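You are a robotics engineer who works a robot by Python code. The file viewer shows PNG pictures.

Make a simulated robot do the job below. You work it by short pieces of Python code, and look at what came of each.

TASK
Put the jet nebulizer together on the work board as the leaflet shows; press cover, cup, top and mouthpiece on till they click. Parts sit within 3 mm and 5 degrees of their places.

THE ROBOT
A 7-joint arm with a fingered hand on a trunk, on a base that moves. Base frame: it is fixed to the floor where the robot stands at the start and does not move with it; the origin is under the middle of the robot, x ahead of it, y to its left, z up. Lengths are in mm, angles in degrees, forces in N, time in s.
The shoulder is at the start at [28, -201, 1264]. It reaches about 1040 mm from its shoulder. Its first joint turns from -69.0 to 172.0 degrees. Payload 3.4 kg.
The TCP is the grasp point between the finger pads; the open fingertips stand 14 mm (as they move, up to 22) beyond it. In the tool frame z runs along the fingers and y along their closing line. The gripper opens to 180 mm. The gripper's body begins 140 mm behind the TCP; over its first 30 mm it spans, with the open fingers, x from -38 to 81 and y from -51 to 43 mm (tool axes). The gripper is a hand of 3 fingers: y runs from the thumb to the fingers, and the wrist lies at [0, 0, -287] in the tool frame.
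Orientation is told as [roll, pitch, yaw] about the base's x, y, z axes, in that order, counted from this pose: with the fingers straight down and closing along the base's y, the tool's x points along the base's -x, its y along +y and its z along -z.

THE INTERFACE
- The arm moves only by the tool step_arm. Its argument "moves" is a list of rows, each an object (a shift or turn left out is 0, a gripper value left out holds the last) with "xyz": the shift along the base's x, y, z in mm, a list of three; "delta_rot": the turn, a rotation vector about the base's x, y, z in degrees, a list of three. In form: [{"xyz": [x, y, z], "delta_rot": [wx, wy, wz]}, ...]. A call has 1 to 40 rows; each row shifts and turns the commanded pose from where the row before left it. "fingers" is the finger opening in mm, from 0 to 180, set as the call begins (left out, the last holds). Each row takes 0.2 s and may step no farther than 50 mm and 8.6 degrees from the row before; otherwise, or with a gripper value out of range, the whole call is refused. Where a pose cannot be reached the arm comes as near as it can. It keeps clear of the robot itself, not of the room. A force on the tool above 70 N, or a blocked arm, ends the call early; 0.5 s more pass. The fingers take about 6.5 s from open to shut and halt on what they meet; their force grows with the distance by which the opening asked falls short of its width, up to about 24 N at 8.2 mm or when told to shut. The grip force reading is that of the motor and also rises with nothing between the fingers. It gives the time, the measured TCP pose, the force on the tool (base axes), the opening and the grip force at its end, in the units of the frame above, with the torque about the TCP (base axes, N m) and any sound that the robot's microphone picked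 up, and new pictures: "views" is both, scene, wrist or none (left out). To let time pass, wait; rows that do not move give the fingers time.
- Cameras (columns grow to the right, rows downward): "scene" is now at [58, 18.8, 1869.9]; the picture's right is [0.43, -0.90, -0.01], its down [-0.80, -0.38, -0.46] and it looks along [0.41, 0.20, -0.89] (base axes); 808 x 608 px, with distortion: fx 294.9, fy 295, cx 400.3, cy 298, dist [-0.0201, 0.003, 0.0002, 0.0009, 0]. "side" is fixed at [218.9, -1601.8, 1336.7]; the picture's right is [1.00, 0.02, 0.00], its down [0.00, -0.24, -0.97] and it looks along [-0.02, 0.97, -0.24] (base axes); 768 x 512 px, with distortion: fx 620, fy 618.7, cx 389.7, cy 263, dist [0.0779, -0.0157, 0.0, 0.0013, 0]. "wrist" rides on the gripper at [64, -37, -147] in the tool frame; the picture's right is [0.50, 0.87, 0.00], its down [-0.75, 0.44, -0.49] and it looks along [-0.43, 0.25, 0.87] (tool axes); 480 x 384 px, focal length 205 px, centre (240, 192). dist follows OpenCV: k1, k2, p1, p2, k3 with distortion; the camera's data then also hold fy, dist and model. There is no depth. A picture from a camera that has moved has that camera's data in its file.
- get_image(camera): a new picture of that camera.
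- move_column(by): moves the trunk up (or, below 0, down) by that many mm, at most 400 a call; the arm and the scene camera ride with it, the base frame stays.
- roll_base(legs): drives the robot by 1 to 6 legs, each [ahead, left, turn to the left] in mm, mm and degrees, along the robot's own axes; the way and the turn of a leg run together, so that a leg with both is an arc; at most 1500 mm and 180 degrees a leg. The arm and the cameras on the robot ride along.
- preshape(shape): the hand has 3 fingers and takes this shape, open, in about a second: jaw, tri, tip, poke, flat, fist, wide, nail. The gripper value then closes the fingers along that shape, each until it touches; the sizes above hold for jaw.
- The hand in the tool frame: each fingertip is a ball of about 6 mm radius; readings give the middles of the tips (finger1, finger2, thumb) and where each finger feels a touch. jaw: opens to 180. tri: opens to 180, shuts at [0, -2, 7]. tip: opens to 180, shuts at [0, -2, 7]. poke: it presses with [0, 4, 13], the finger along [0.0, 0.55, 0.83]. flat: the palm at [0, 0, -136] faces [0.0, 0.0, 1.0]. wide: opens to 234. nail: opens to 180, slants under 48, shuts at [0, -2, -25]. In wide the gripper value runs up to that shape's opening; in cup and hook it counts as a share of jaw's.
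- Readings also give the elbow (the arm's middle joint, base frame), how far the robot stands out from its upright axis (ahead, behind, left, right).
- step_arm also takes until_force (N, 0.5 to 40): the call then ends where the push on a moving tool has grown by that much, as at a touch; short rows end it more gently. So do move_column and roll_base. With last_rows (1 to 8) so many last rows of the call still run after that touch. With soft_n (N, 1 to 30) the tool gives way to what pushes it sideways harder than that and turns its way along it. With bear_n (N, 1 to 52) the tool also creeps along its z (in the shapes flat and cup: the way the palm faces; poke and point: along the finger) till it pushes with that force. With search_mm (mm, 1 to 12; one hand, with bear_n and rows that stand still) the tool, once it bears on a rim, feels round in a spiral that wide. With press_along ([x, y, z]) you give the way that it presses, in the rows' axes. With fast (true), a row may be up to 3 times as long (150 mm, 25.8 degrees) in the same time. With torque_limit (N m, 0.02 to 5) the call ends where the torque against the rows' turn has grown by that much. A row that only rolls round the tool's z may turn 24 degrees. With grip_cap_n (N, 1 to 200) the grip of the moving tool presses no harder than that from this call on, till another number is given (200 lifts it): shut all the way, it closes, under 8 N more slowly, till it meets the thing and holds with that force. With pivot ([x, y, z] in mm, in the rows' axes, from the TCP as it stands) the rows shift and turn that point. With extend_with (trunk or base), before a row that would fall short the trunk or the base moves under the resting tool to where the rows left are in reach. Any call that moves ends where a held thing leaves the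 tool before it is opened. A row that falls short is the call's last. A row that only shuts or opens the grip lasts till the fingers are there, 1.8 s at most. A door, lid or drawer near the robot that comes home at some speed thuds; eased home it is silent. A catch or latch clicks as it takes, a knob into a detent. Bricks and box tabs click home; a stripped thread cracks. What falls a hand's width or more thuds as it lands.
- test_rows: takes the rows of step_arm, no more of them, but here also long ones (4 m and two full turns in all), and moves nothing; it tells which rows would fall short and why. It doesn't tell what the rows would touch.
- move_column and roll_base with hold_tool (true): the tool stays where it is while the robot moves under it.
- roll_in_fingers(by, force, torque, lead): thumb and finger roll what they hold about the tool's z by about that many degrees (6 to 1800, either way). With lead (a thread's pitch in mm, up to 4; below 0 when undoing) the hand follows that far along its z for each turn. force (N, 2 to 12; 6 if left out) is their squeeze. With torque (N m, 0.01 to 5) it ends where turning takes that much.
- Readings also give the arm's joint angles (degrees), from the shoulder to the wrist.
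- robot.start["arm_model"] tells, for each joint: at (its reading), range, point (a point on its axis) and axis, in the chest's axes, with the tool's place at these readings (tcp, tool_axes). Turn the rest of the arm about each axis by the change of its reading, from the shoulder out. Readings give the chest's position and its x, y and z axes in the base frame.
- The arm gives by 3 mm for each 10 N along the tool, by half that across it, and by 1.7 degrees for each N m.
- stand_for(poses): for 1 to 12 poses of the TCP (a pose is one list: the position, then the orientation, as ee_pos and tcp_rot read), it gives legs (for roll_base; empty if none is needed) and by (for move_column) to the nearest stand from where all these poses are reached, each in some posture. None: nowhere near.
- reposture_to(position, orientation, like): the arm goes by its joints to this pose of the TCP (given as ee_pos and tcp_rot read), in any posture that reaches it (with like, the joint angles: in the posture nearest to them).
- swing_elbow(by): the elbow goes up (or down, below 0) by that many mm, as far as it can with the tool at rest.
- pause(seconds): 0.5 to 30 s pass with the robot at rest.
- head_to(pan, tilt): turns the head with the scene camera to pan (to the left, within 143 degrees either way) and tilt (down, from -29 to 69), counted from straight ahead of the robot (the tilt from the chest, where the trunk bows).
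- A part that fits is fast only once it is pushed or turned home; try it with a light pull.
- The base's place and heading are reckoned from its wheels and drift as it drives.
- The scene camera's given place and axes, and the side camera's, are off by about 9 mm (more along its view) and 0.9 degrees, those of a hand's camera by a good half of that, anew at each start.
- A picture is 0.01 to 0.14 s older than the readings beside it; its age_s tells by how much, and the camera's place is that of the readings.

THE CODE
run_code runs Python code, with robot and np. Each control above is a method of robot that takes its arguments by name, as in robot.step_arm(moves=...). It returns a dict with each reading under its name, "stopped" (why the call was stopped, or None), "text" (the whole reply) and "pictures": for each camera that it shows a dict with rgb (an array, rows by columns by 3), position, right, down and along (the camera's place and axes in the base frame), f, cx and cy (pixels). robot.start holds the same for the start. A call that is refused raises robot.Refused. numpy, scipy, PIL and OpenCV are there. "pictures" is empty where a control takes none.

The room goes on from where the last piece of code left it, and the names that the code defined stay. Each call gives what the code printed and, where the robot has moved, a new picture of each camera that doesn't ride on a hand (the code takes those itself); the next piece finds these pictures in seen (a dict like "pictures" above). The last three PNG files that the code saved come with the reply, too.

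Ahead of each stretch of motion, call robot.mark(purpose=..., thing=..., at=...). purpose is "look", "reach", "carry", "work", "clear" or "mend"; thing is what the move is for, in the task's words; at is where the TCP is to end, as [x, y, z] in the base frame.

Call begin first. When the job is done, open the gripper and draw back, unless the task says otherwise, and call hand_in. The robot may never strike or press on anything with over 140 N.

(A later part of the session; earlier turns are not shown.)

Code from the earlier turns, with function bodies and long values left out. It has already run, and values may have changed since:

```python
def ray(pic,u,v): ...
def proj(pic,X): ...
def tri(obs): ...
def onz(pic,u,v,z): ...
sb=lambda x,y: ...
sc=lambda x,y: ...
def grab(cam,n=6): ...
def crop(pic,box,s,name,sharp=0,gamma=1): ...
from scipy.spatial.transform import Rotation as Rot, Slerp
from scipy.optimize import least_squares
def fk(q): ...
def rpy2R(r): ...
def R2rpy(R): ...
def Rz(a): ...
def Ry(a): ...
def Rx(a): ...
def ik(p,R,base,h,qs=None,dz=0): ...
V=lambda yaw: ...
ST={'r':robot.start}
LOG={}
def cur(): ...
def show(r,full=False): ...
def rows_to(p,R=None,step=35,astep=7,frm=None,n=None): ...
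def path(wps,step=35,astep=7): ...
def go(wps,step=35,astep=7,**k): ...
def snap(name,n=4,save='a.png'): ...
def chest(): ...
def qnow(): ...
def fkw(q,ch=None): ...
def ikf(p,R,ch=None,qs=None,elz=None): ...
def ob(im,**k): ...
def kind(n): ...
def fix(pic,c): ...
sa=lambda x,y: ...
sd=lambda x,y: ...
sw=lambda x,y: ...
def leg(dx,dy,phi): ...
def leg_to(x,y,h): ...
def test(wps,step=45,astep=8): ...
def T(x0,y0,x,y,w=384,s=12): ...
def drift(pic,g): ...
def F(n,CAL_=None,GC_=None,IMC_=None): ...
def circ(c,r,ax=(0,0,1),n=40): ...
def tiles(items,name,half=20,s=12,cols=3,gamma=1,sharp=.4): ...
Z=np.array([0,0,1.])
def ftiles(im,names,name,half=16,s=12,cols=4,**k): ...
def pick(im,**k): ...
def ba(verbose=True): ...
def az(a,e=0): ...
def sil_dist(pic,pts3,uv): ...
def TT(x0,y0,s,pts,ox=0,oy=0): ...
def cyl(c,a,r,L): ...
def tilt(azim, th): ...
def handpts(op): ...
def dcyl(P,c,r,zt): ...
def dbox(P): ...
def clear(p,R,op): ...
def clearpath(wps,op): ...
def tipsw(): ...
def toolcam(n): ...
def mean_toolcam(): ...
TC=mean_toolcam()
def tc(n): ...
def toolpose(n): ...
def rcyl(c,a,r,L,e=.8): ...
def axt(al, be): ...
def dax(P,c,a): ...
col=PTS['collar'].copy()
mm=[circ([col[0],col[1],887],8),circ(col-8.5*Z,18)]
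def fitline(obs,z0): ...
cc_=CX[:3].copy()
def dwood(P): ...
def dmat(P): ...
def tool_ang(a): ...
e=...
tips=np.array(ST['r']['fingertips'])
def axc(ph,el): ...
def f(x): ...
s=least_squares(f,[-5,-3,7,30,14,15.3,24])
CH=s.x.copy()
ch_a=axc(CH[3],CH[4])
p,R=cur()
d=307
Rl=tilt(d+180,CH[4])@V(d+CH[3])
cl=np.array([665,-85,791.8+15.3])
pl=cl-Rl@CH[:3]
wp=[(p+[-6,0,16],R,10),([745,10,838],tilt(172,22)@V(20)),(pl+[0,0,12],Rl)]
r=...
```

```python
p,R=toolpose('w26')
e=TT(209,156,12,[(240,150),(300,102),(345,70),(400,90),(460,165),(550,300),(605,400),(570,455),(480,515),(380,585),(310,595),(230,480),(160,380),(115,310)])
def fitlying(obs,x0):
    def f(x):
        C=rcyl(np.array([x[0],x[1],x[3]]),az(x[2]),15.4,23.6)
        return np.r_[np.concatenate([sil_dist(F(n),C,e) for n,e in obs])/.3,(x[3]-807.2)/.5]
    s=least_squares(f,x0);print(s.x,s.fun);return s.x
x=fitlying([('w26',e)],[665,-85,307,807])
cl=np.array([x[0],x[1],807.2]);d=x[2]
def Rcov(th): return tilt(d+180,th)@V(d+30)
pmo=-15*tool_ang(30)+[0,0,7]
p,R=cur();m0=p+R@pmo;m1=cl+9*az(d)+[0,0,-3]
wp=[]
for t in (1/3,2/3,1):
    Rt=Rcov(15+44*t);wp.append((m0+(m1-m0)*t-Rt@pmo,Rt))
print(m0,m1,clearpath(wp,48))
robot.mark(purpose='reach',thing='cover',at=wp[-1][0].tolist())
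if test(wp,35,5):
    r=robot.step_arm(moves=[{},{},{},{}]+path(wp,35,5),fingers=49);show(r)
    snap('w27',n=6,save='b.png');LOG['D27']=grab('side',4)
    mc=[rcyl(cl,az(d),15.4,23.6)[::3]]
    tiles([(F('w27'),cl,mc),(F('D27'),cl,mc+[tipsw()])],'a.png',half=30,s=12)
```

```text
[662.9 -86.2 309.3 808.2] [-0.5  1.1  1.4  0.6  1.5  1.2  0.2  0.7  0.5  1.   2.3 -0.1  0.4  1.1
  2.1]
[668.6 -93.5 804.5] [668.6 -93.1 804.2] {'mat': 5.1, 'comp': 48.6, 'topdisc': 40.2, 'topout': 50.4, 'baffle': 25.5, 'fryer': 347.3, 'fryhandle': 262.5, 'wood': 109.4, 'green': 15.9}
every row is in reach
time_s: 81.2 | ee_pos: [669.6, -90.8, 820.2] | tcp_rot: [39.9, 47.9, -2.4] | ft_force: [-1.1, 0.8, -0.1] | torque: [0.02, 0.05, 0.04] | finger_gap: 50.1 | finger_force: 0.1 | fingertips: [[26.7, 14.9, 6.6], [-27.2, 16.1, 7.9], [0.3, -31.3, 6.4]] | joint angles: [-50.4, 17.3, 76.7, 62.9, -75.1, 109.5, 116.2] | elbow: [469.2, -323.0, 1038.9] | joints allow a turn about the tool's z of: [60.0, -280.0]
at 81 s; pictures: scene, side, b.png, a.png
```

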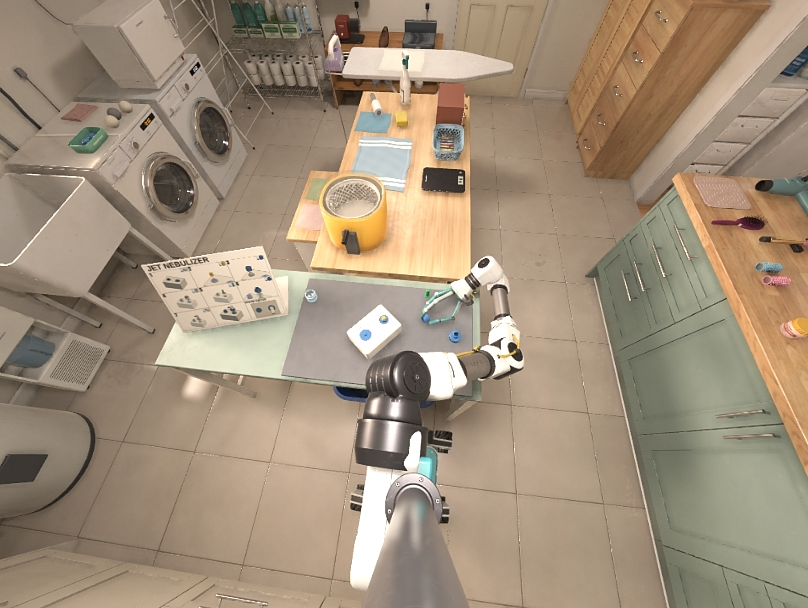

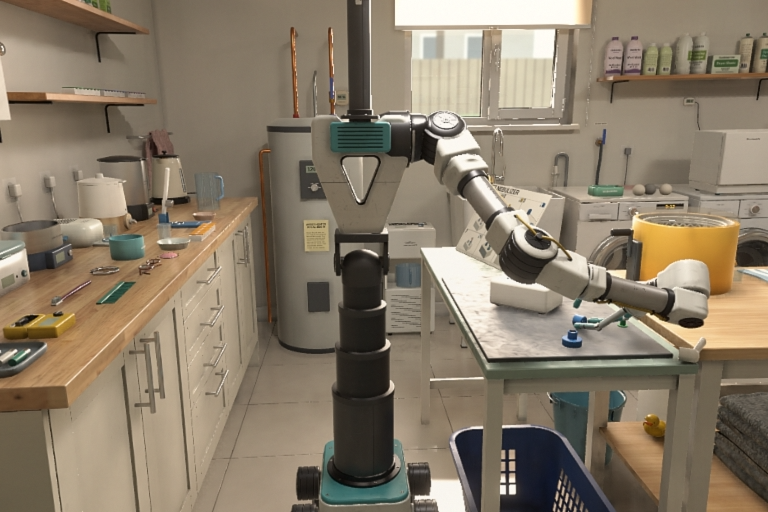

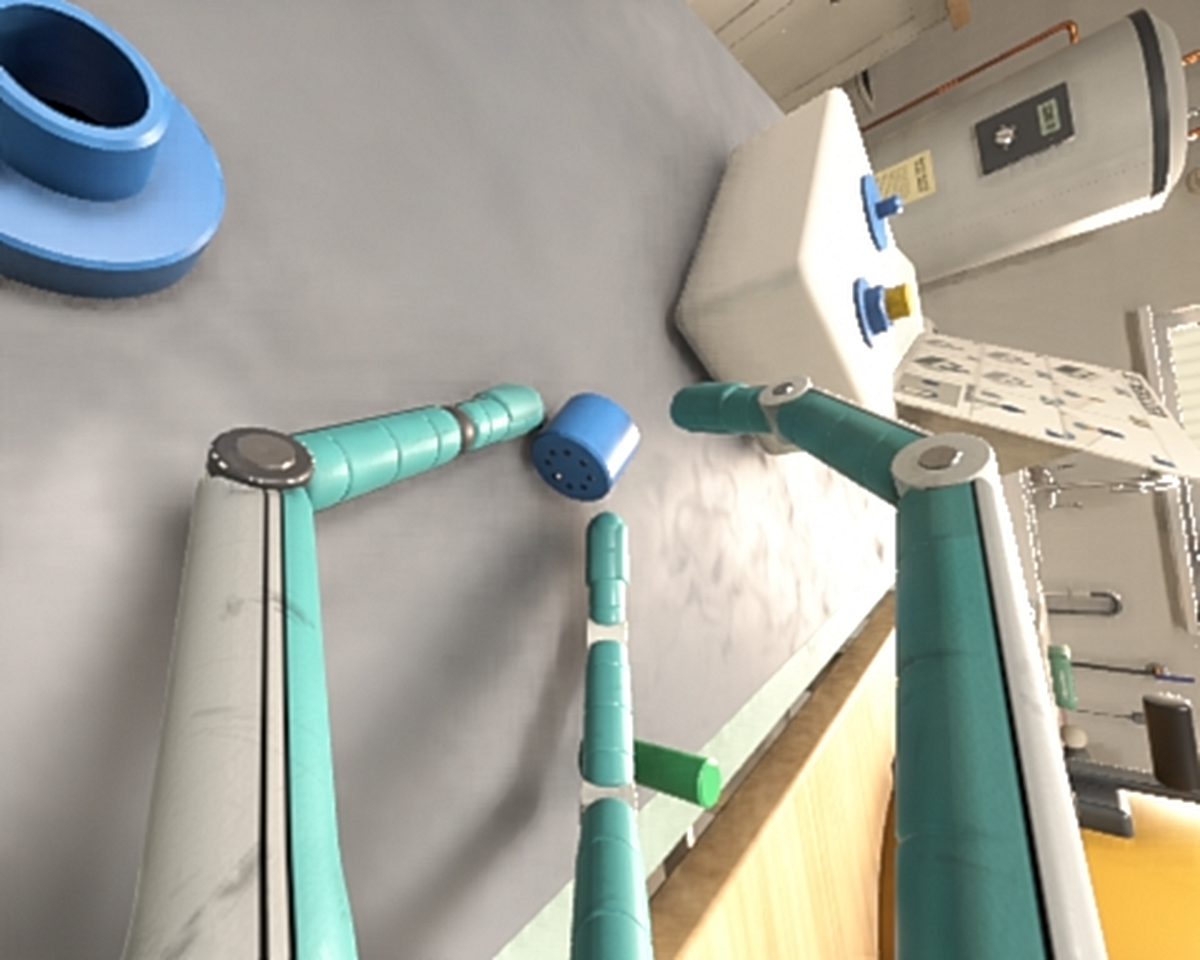

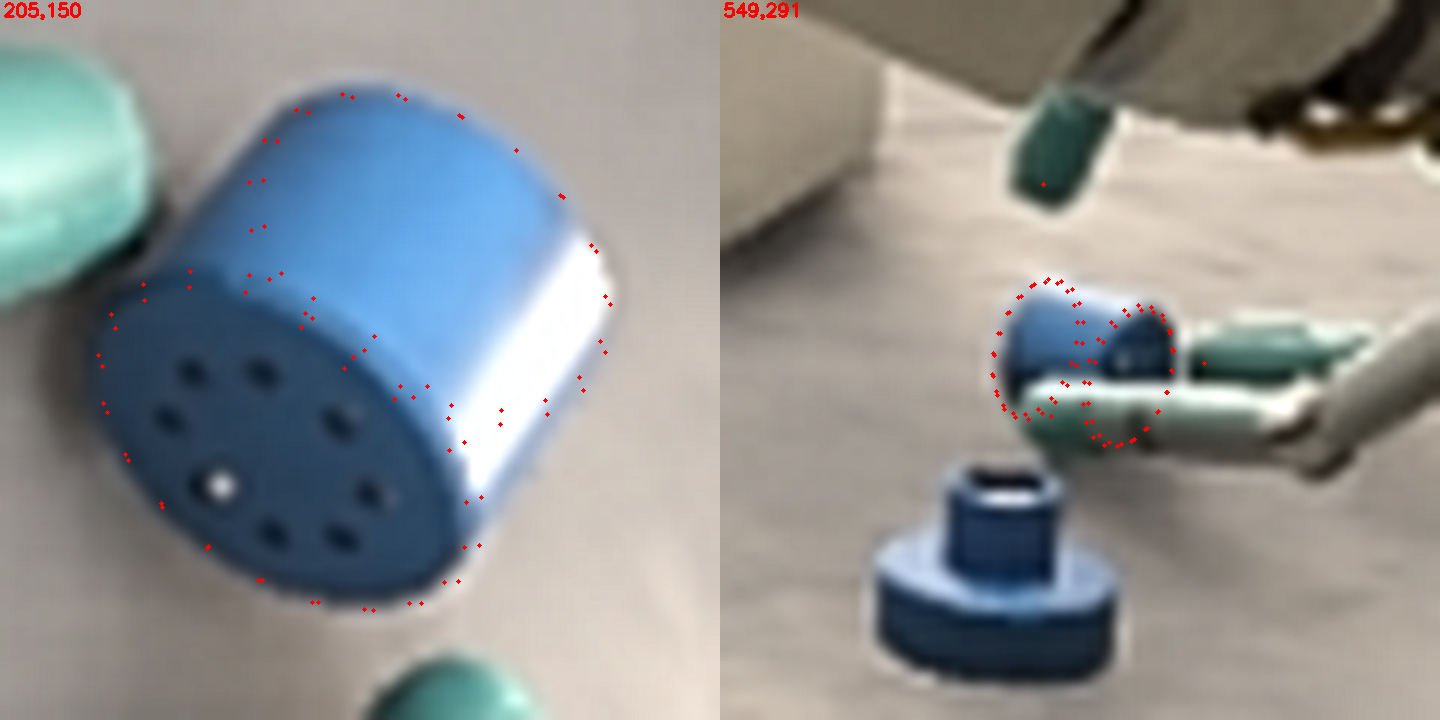

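```python
e=TT(205,150,12,[(150,268),(210,195),(275,115),(350,83),(440,102),(520,155),(590,235),(617,310),(580,395),(520,480),(455,578),(370,612),(270,588),(170,515),(100,420),(88,350)])
x=fitlying([('w27',e)],[665,-85,307,807]);cl=np.array([x[0],x[1],x[3]]);Cf=np.stack([az(d),az(d+90),Z],1)
p,R=toolpose('w27');print((p+np.array(ST['r']['fingertips'])@R.T-cl)@Cf)
pmc=-11.2*tool_ang(30)+[0,0,7]
now=(p+R@pmc-cl)@Cf;print('pinch mid',now)
dl=np.array([7.3,0,now[2]])-now;print(dl)
rows=[{'xyz':(Cf@dl).tolist()},{}]+[{'xyz':[0,0,-1.5]}]*7
r=robot.step_arm(moves=rows,fingers=42,until_force=2.5);show(r)
snap('w28',n=6,save=None);LOG['D28']=grab('side',4)
p,R=toolpose('w28');print((p+np.array(ST['r']['fingertips'])@R.T-cl)@Cf,(p+R@pmc-cl)@Cf)
mc=[rcyl(cl,az(x[2]),15.4,23.6)[::3]]
tiles([(F('w28'),cl,mc+[p+np.array(ST['r']['fingertips'])@R.T]),(F('D28'),cl,mc+[tipsw()])],'a.png',half=36,s=10)
```

```text
[662.8 -87.3 309.5 807.9] [-1.5 -0.7  0.6  1.4  0.4 -0.8  0.4  2.3  0.4 -0.7 -0.5  0.7  0.3 -0.7
  1.2  1.5  1.4]
[[-13.4   1.6  35.8]
 [  9.2  29.6  -4.3]
 [ 10.4 -25.2  -3.6]]
pinch mid [ 7.7  2.  -0.2]
[-0.4 -2.   0. ]
time_s: 83.4 | ee_pos: [668.1, -91.3, 813.7] | tcp_rot: [39.9, 48.0, -2.3] | ft_force: [0.5, -0.1, 1.3] | torque: [0.0, 0.01, 0.0] | finger_gap: 42.8 | finger_force: 0.1 | fingertips: [[22.8, 13.1, 7.2], [-23.6, 14.1, 6.8], [-0.4, -27.3, 7.1]] | touch: [-, -, [-3.1, -28.7, 13.9]] | joint angles: [-50.3, 17.2, 76.1, 62.4, -75.2, 109.2, 115.5] | elbow: [469.7, -322.2, 1037.4] | joints allow a turn about the tool's z of: [60.0, -280.0] | stopped in row 8: the force on the tool changed by as much as was asked; the commanded pose now lies on the row's line, as far along as the tool got
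[[-11.5   0.1  25.6]
 [  9.3  24.2  -8.2]
 [  9.3 -23.3  -9. ]] [ 8.   0.2 -6.5]
at 83 s; pictures: scene, side, a.png
```

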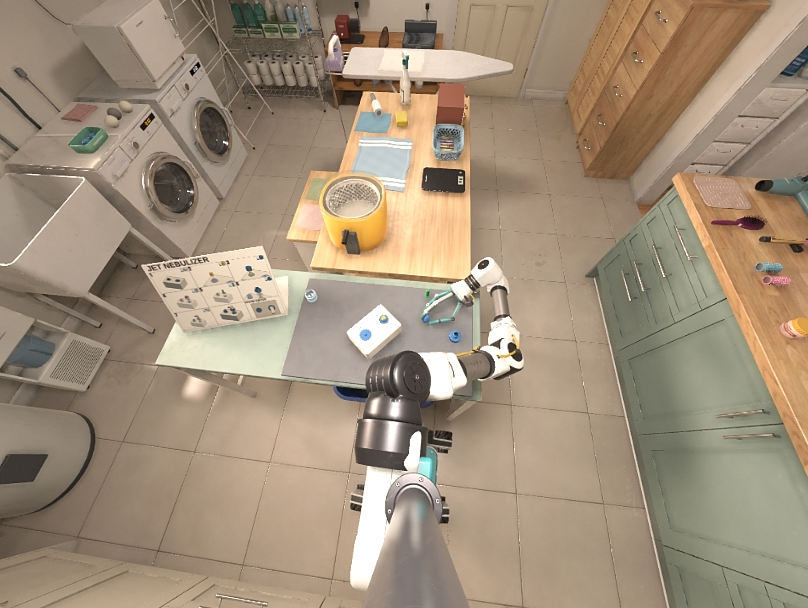

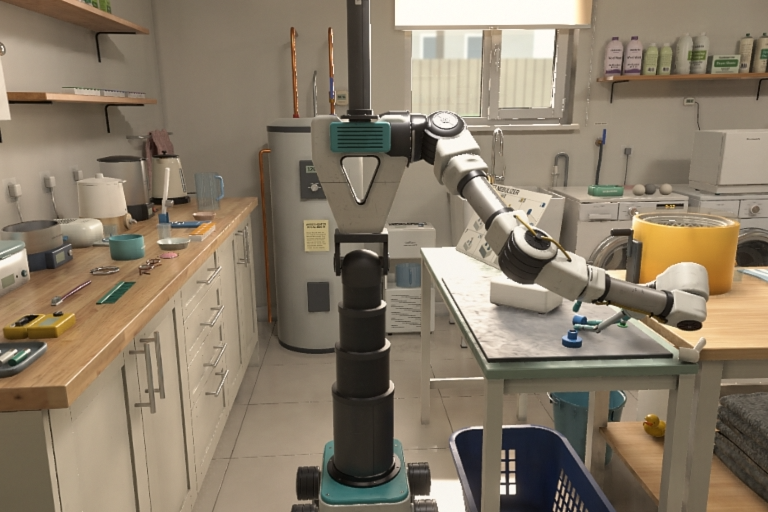

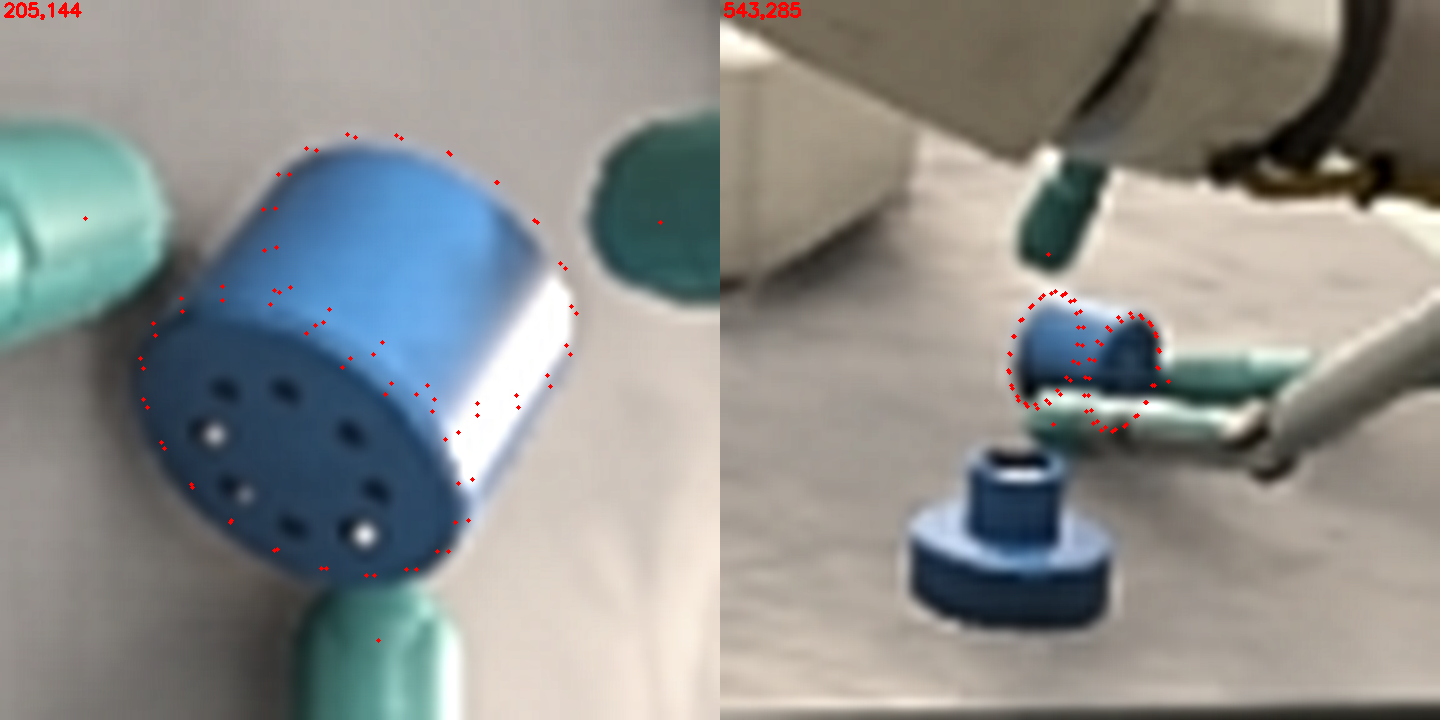

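```python
r=robot.step_arm(moves=[{'xyz':(Cf@[.9,0,.4]).tolist()}]+[{}]*6+[{'xyz':[0,0,3]},{'xyz':[0,0,3]},{},{},{}],fingers=27,grip_cap_n=10);show(r)
snap('w29',n=8,save=None);LOG['D29']=grab('side',4)
tiles([(tc('w29'),[241,180],[np.array(ST['r']['fingertips'])]),(F('D29'),cl,[tipsw()])],'a.png',half=30,s=12)
```

```text
time_s: 86.0 | ee_pos: [669.1, -92.2, 822.2] | tcp_rot: [39.9, 47.9, -2.3] | ft_force: [0.0, 0.1, -0.3] | mean force: [-0.17, -0.07, -0.08] | torque: [-0.01, -0.01, 0.03] | finger_gap: 32.3 | finger_force: 6.7 | fingertips: [[15.3, 8.5, 6.4], [-18.4, 9.8, 6.6], [-0.1, -20.9, 6.5]] | touch: [[11.7, 7.2, 8.1], [-14.7, 7.8, 5.9], [-1.0, -17.4, 5.9]] | joint angles: [-50.8, 17.2, 76.4, 63.2, -74.7, 109.3, 116.2] | elbow: [470.6, -323.7, 1039.9] | joints allow a turn about the tool's z of: [60.0, -280.0]
at 86 s; pictures: scene, side, a.png
```

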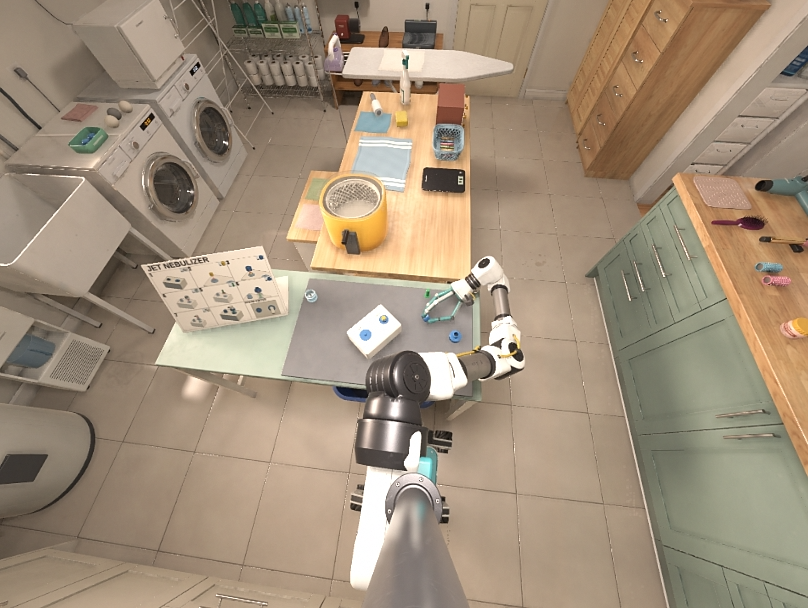

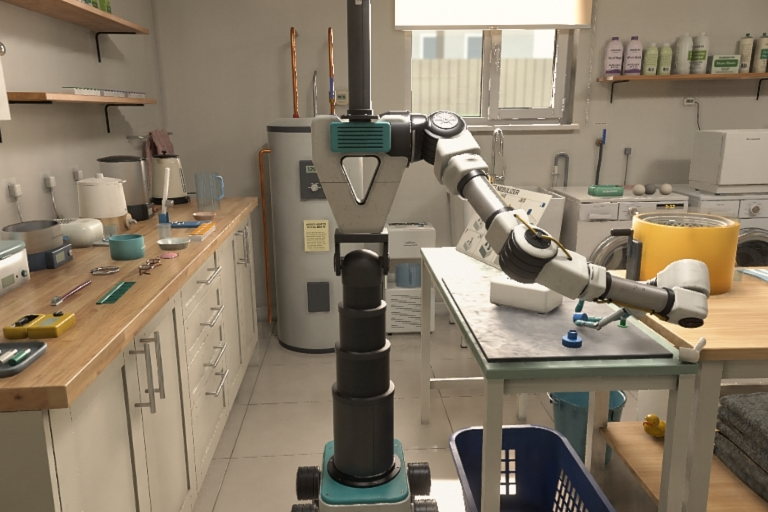

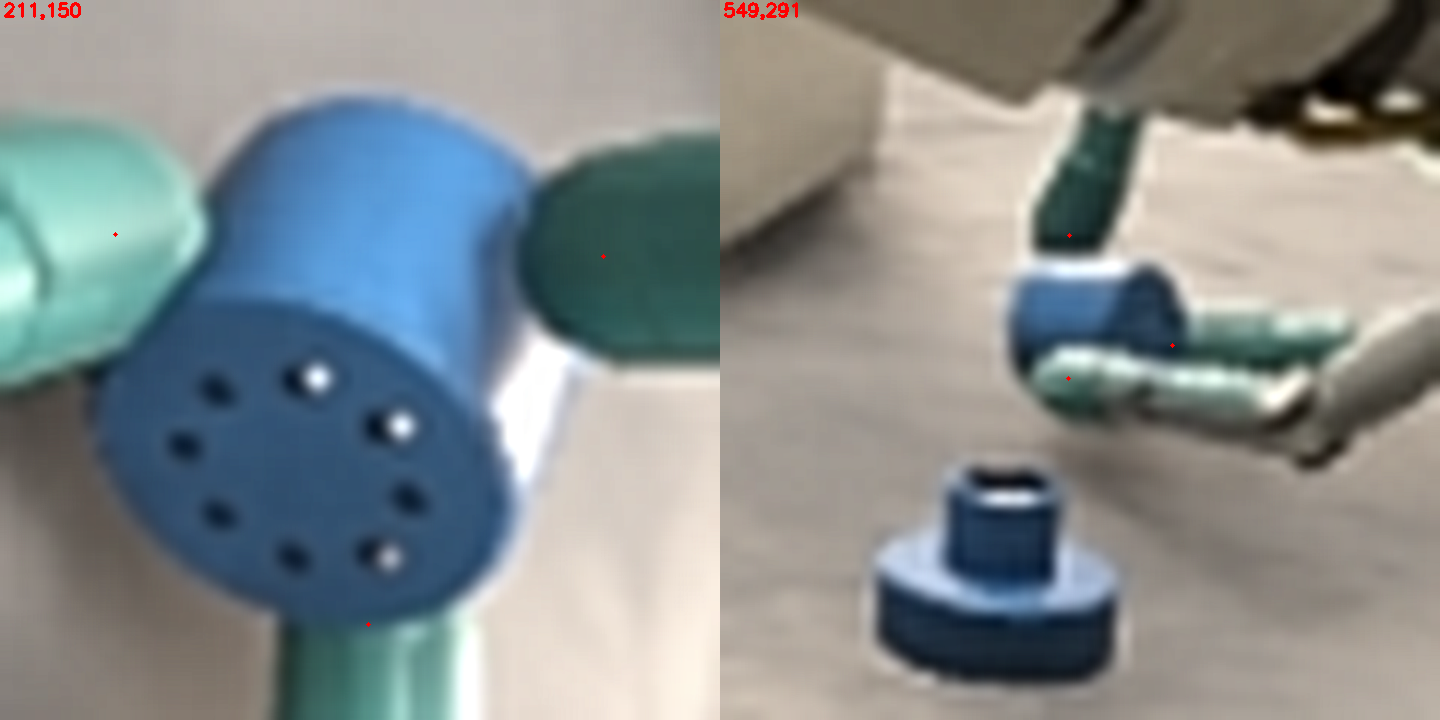

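```python
def fitcover(sil,face,x0=(0,0,6,0,0),r=15.5,L=24):
    tips=np.array(ST['r']['fingertips'])
    def f(x):
        a=axt(x[3],x[4]);c=np.array(x[:3])
        return np.r_[sil_dist(TC,rcyl(c,a,x[5],x[6]),sil)/.25,sil_dist(TC,circ(c+a*(x[6]/2-.25),x[5]-.25,a,72),face)/.25,(dax(tips,c,a)-x[7])/.8,(x[5]-r)/.15,(x[6]-L)/.3,(x[7]-r-4)/.7]
    s=least_squares(f,[*x0,r,L,r+4]);print(s.x,s.fun);return s.x
sil=TT(211,150,12,[(220,180),(262,122),(340,93),(420,103),(490,140),(525,172),(575,385),(550,450),(520,520),(480,590),(400,630),(300,620),(200,575),(120,495),(90,410),(125,335)])
face=TT(211,150,12,[(190,302),(260,298),(350,322),(430,372),(490,440),(512,510),(400,630),(200,575),(90,410)])
CH=fitcover(sil,face,(0,0,6,-10,17));ca_t=axt(CH[3],CH[4]);print(np.round(ca_t,3).tolist())
def upright(a_t,yaw):
    R=V(yaw);a=R@a_t;w=np.cross(a,Z);n=np.linalg.norm(w)
    return Rot.from_rotvec(w/max(n,1e-9)*np.arctan2(n,a[2])).as_matrix()@R
for yaw in (20,40,60,80,100):
    Rp=upright(ca_t,yaw);pp=np.array([col[0],col[1],895])-Rp@(CH[:3]-12*ca_t)
    print(yaw,pp,Rp[:,2],ikf(pp,Rp))
    p,R=cur();Rm=Slerp([0,1],Rot.from_matrix([R,Rp]))
    wp=[(p+[0,0,15],R,15),([655,-45,900],Rm(.5).as_matrix()),(pp+[5,-10,8],Rp),(pp,Rp)]
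    test(wp+[(pp-[0,0,26],Rp)],30,6)
```

```text
[-2.  -1.2  9.8 -8.7 22.1 15.3 23.9 19.3] [-1.9  0.6  1.9  1.2 -1.  -2.6 -0.3  0.1 -0.4 -0.5  1.1 -0.3 -0.4  0.2
  0.9 -2.1  0.3  0.2 -0.1 -0.3  0.4  0.7  0.3 -1.1  0.9  0.4 -0.9  0.1
 -1.3 -0.4 -0.3]
[-0.372, -0.15, -0.916]
20 [595.1  63.4 915.1] [ 0.4 -0.  -0.9] (array([ -66. ,   45.8,   66.3,  144. , -127.1,  105.7,  171.9]), 7.6, array([ 618.1, -258.7, 1158.6]))
would fall short: row 17 (row 17: joint 1, 4 at its end (1 is at the shoulder); short by 15.0 mm and 6.0 degrees; another posture of the arm reaches the last pose; with extend_with the robot looks for a place from which the rows are in reach)
40 [595.3  61.3 915.1] [ 0.4  0.1 -0.9] (array([ -66. ,   34. ,   70.9,  144. , -126.4,   96.2,  140.9]), 20.1, array([ 566.2, -314.7, 1139.6]))
would fall short: row 18, 19 (row 18: joint 1, 4 at its end (1 is at the shoulder); short by 5.0 mm and 3.0 degrees; the last pose is in reach with the trunk moved by 50.0 mm; with extend_with the robot looks for a place from which the rows are in reach)
60 [596.1  59.3 915.1] [ 0.3  0.2 -0.9] (array([ -66. ,   21.3,   74.5,  144. , -122.3,   85.8,  109.4]), 12.5, array([ 498.2, -362.6, 1123.9]))
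would fall short: row 21 (row 21: joint 1, 4 at its end (1 is at the shoulder); short by 9.0 mm and 5.0 degrees; the last pose is in reach with the trunk moved by 50.0 mm; with extend_with the robot looks for a place from which the rows are in reach)
80 [597.6  57.8 915.1] [ 0.2  0.3 -0.9] (array([ -50.6,    9. ,   80.3,  142. , -118.7,   93.7,   71.8]), 0.0, array([ 419.3, -343.5, 1029.9]))
every row is in reach
100 [599.5  56.9 915.1] [ 0.1  0.4 -0.9] (array([ -50.2,    9.4,   82.2,  135.2, -110. ,   93.5,   47.5]), 0.0, array([ 421.9, -342. , 1029.5]))
every row is in reach
at 86 s; pictures: scene, side
```

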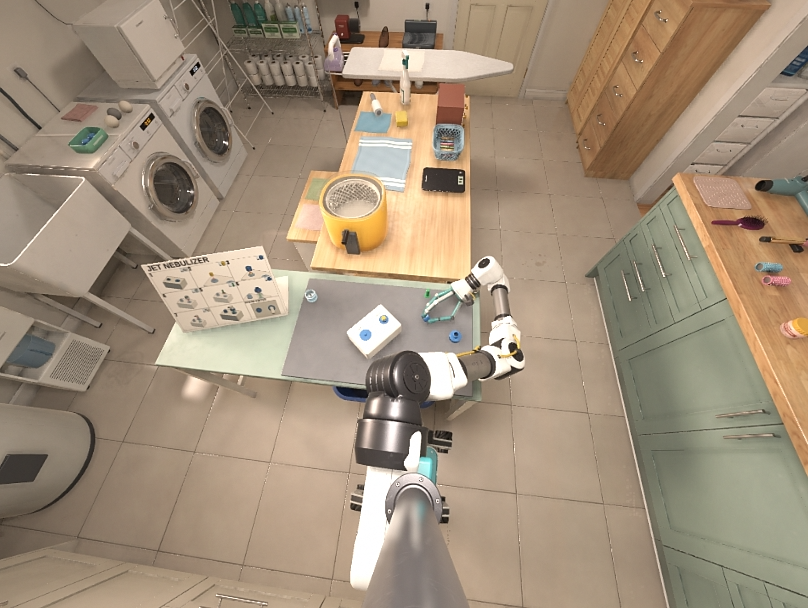

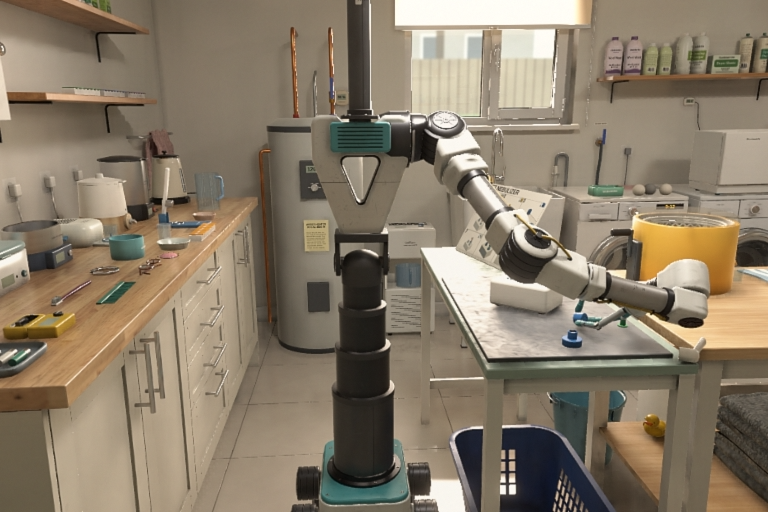

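```python
Rp=upright(ca_t,105);pp=np.array([col[0],col[1],897])-Rp@(CH[:3]-12*ca_t)
p,R=cur();Rm=Slerp([0,1],Rot.from_matrix([R,Rp]))
wp=[(p+[0,0,12],R,15),([660,-55,905],Rm(.6).as_matrix()),(pp,Rp)]
print(clearpath(wp,30))
robot.mark(purpose='carry',thing='cover',at=(pp-[0,0,25]).tolist())
if test(wp+[(pp-[0,0,28],Rp)],30,7):
    go(wp,step=30,astep=7)
    snap('w30',n=8,save='b.png');LOG['D30']=grab('side',8)
    p,R=toolpose('w30');mc=[rcyl(p+R@CH[:3],R@ca_t,15.4,24)[::3]]
    tiles([(F('w30'),[249,177],mc+mm),(F('D30'),col+[0,0,25],mc+mm)],'a.png',half=36,s=11)
```

```text
{'mat': 22.6, 'comp': 27.8, 'topdisc': 53.2, 'topout': 59.0, 'baffle': 28.2, 'fryer': 321.5, 'fryhandle': 183.5, 'wood': 117.7, 'green': 33.4}
every row is in reach
time_s: 90.8 | ee_pos: [599.3, 55.7, 915.7] | tcp_rot: [-9.0, -21.9, 106.6] | ft_force: [0.4, -0.4, 0.0] | torque: [-0.01, 0.0, 0.0] | finger_gap: 31.1 | finger_force: 6.4 | fingertips: [[15.9, 8.0, 5.9], [-18.4, 9.8, 6.6], [-0.1, -20.9, 6.5]] | touch: [[12.3, 5.8, 7.9], [-14.4, 7.3, 5.8], [-1.2, -17.2, 6.1]] | joint angles: [-52.2, 9.9, 82.2, 134.6, -106.8, 92.5, 43.2] | elbow: [426.4, -345.0, 1039.4] | joints allow a turn about the tool's z of: [140.0, -220.0]
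at 91 s; pictures: scene, side, b.png, a.png
```

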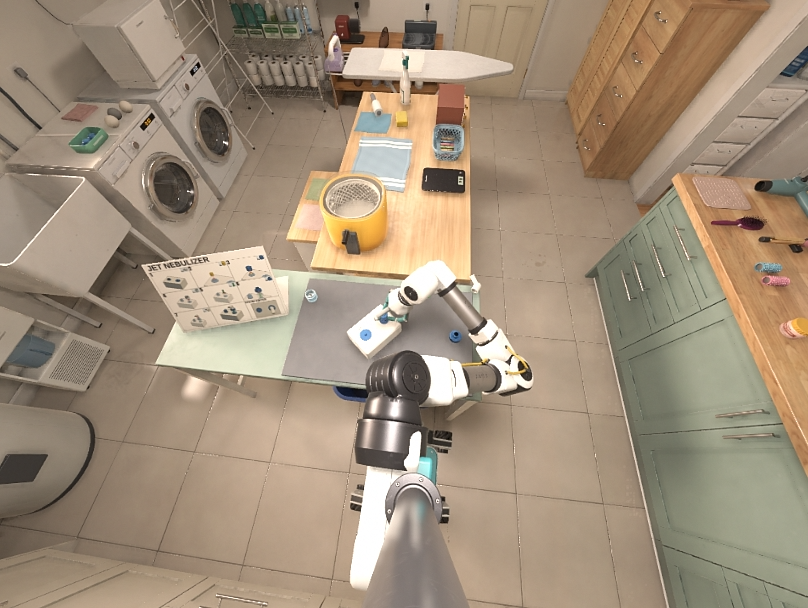

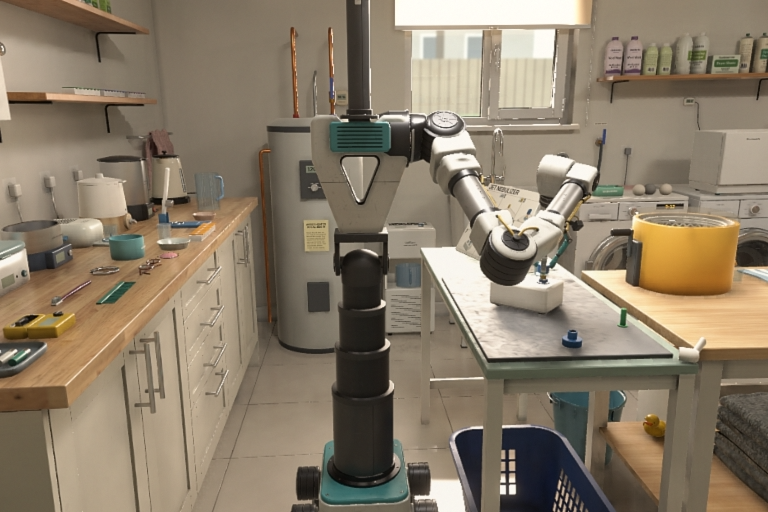

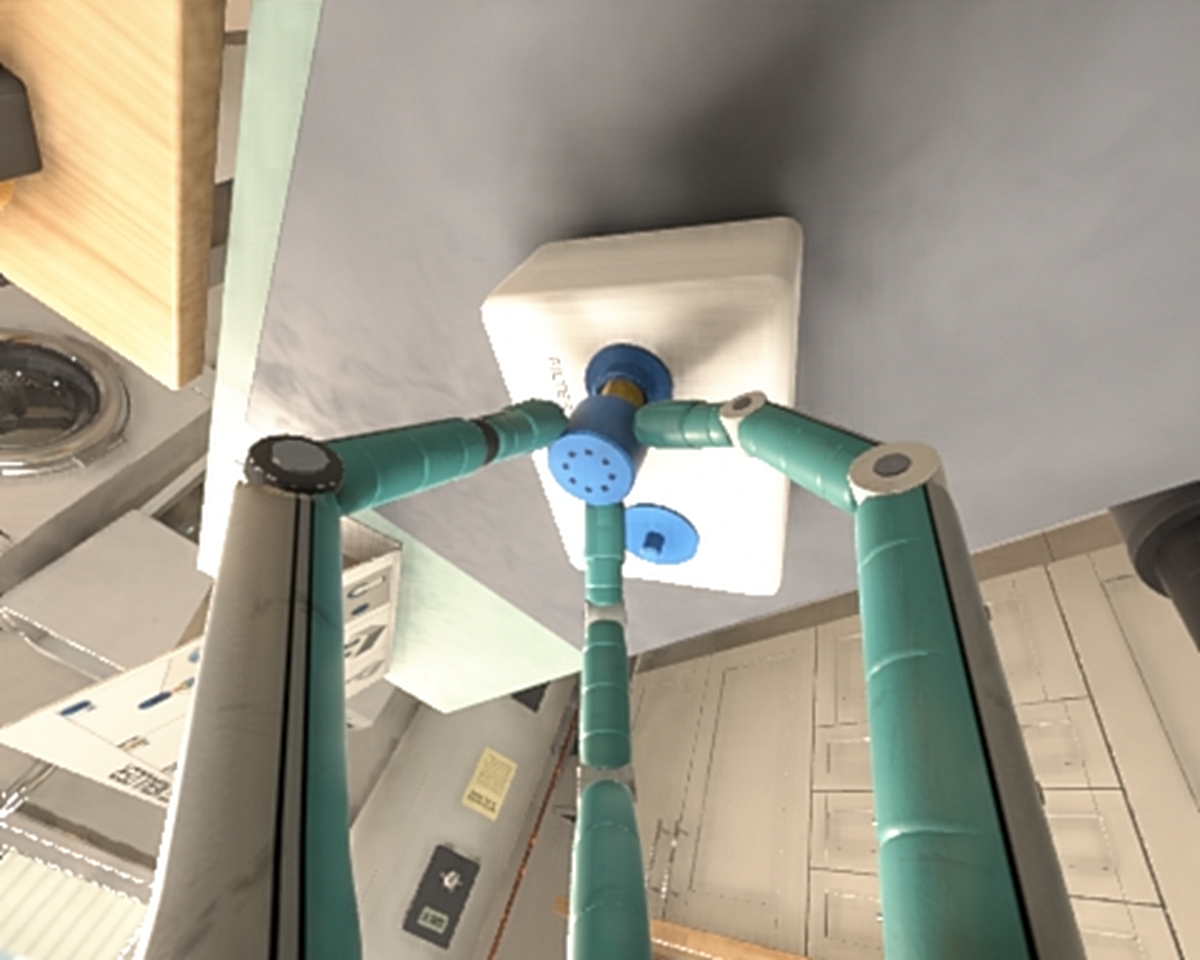

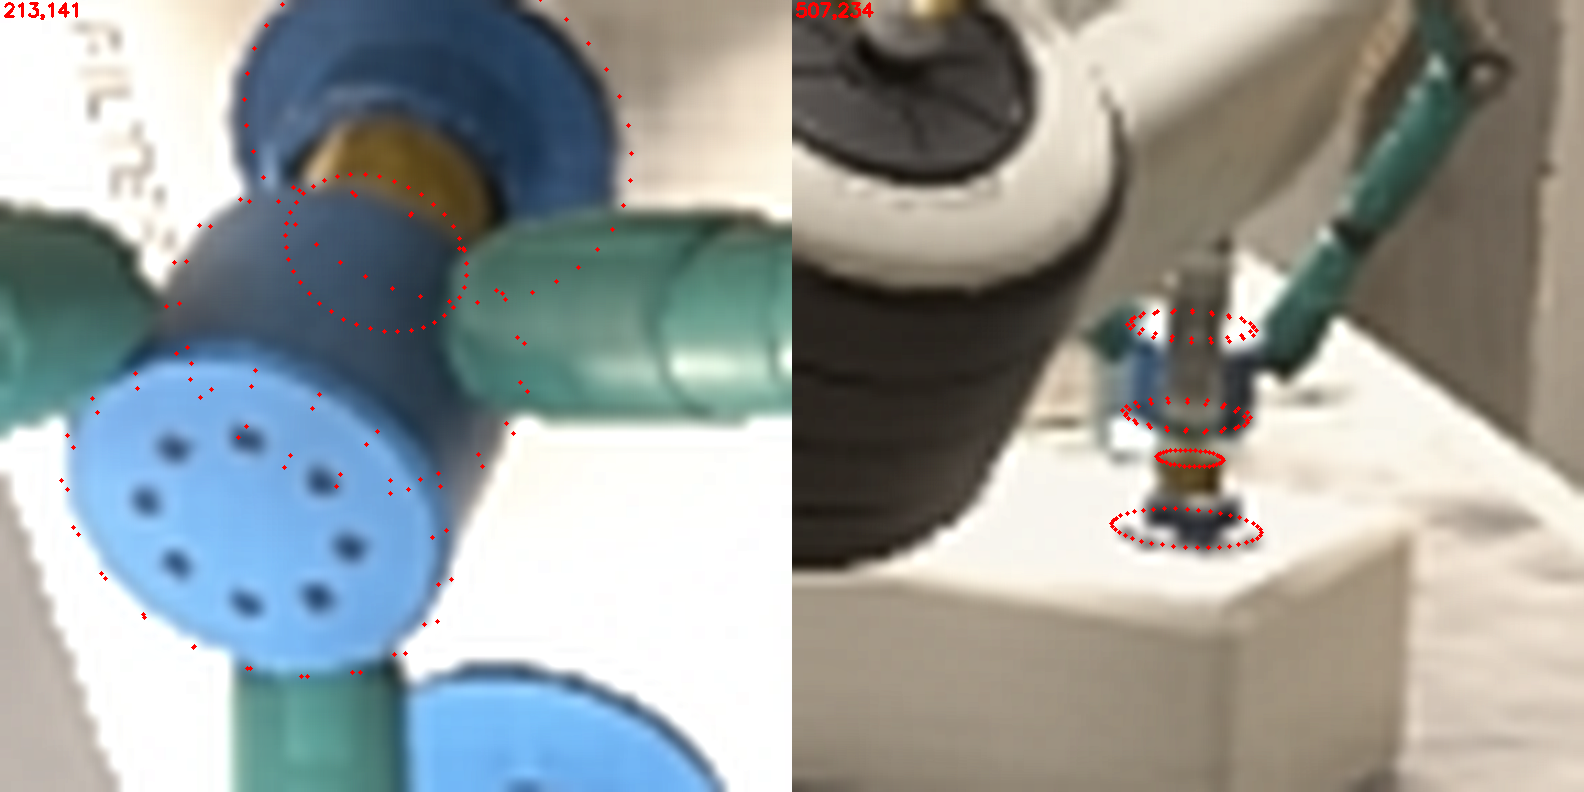

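```python
tiles([(F('w30'),[244,170])],'a.png',half=36,s=15,gamma=.8,sharp=.2)
```

```text
at 91 s; pictures: a.png
```

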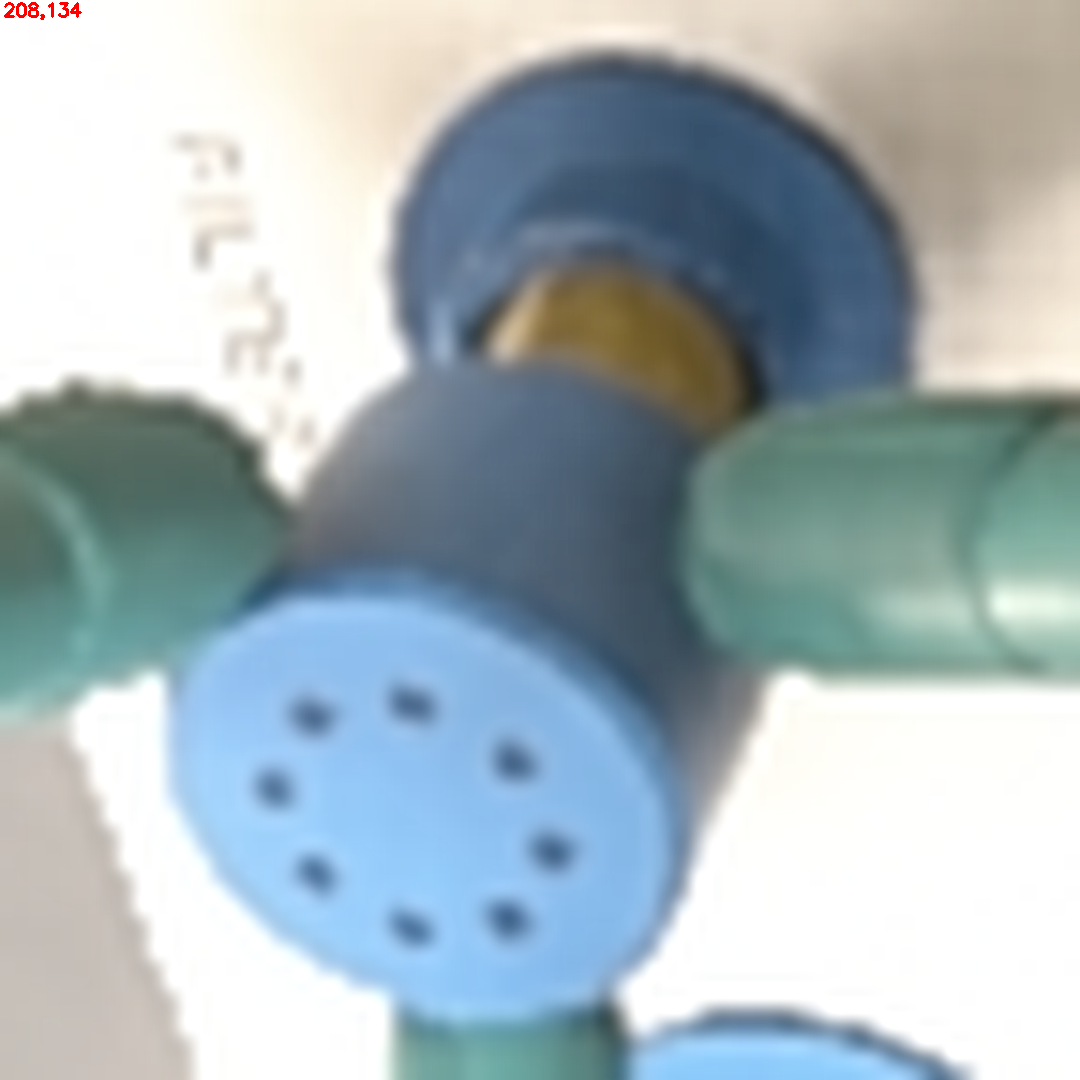

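```python
holes=TT(208,134,15,[(312,715),(413,703),(514,762),(551,852),(509,919),(411,927),(315,873),(274,788)])
silw=TT(208,134,15,[(302,490),(335,435),(385,388),(770,690),(730,790),(690,885),(645,968),(330,968),(240,905),(175,790),(168,700)])
sild=TT(208,134,15,[(450,362),(530,360),(620,385),(690,425),(480,1020),(560,1012)])
disc=TT(208,134,15,[(400,340),(390,250),(425,155),(510,78),(620,50),(740,78),(845,160),(908,270),(915,360)])
def holepts(c,a,r,ph):
    u=np.cross(a,[0,1,0]);u/=np.linalg.norm(u);v=np.cross(a,u);t=ph-np.arange(8)*np.pi/4
    return c+r*(np.outer(np.cos(t),u)+np.outer(np.sin(t),v))
def fitcover2(holes,silw,sild):
    tips=np.array(ST['r']['fingertips'])
    def f(x):
        a=axt(x[3],x[4]);c=np.array(x[:3]);C=rcyl(c,a,15.4,24)
        return np.r_[(sil_dist(TC,C,silw)+x[8])/.25,sil_dist(TC,C,sild)/.25,(proj(TC,holepts(c+12*a,a,x[5],x[6]))-holes).ravel()/.15,(dax(tips,c,a)-x[7])/.7,(x[7]-19.4)/.7,(x[8]-.3)/.2]
    s=min((least_squares(f,[*CH[:5],8,ph,19.4,.3]) for ph in np.arange(0,6.2,.8)),key=lambda s:s.cost);print(s.x,s.fun);return s.x
CH2=fitcover2(holes,silw,sild)
def fitdisc(n,e,r,z,c0,th=1.5):
    P=F(n)
    def f(x): return np.r_[sil_dist(P,np.vstack([circ([x[0],x[1],z],x[2],n=72),circ([x[0],x[1],z-th],x[2],n=72)]),e)/.25,(x[2]-r)/.3]
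    s=least_squares(f,[c0[0],c0[1],r]);print('disc',s.x,s.fun);return s.x
dd=fitdisc('w30',disc,17.8,868.8,col)
p,R=toolpose('w30');print(p,cur()[0]);a=R@axt(CH2[3],CH2[4]);b=p+R@CH2[:3]-12*a;print('rim',b,'axis',np.degrees(a))
```

```text
[ -1.9  -1.3  10.5 -10.5  19.8   8.1   1.3  19.4   0.3] [-0.6  0.4  0.4 -0.6  0.3  0.8  1.4 -1.1  0.2 -1.1 -0.3 -0.6 -0.7 -0.6
 -0.  -0.3 -0.6  0.3  0.  -0.3  0.3 -0.2 -0.1  0.7  0.3 -0.1  0.5  0.4
  0.2  0.7  0.   0.4 -0.8  1.4 -0.6 -0.7  0.   0.2]
disc [601.  65.  18.] [ 1.3 -0.1 -1.  -0.6  1.1  1.  -0.6 -0.4  0.3  0.7]
[598.8  56.9 917.7] [599.3  55.7 915.7]
rim [599.5  63.5 897. ] axis [ 2.6 -1.8 57.2]
at 91 s; pictures: none, as the robot has not moved
```

```python
w=np.degrees(np.cross(a,Z));dR=Rot.from_rotvec(np.radians(w)).as_matrix()
sh=np.array([1.2,1.8,-5])+(b-p)-dR@(b-p)
rows=[{'xyz':sh.tolist(),'delta_rot':w.tolist()},{'xyz':[0,0,-4]},{'xyz':[0,0,-4]},{'xyz':[0,0,-3]}]+[{'xyz':[0,0,-1.2]}]*13
r=robot.step_arm(moves=rows,until_force=3);show(r)
snap('w31',n=8,save=None);LOG['D31']=grab('side',8)
p,R=toolpose('w31');a=R@axt(CH2[3],CH2[4]);b=p+R@CH2[:3]-12*a;print('rim',b,'axis',np.degrees(a),tipsw())
mc=[rcyl(p+R@CH2[:3],a,15.4,24)[::3],circ([dd[0],dd[1],868.8],18)]
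tiles([(F('w31'),[244,176],mc),(F('D31'),col+[0,0,5],mc)],'a.png',half=30,s=13)
```

```text
time_s: 94.4 | ee_pos: [600.7, 58.3, 889.7] | tcp_rot: [-11.1, -19.5, 107.5] | ft_force: [-0.2, -0.4, -1.0] | torque: [-0.02, 0.03, -0.05] | finger_gap: 32.5 | finger_force: 9.6 | fingertips: [[15.9, 8.0, 5.9], [-17.8, 9.5, 5.9], [-0.1, -20.9, 6.5]] | touch: [[12.2, 5.6, 7.9], [-15.7, 7.3, 5.9], [-0.8, -18.7, 5.8]] | joint angles: [-51.9, 8.6, 78.0, 135.4, -113.2, 90.2, 42.5] | elbow: [417.3, -347.3, 1035.6] | joints allow a turn about the tool's z of: [140.0, -220.0] | heard: snap | stopped in row 15: the force on the tool changed by as much as was asked; the commanded pose now lies on the row's line, as far along as the tool got
rim [601.7  64.2 868.7] axis [ 0.   0.  57.3] [[598.1  44.3 877.5]
 [587.1  74.3 888.5]
 [621.2  65.7 887.5]]
at 94 s; pictures: scene, side, a.png
```

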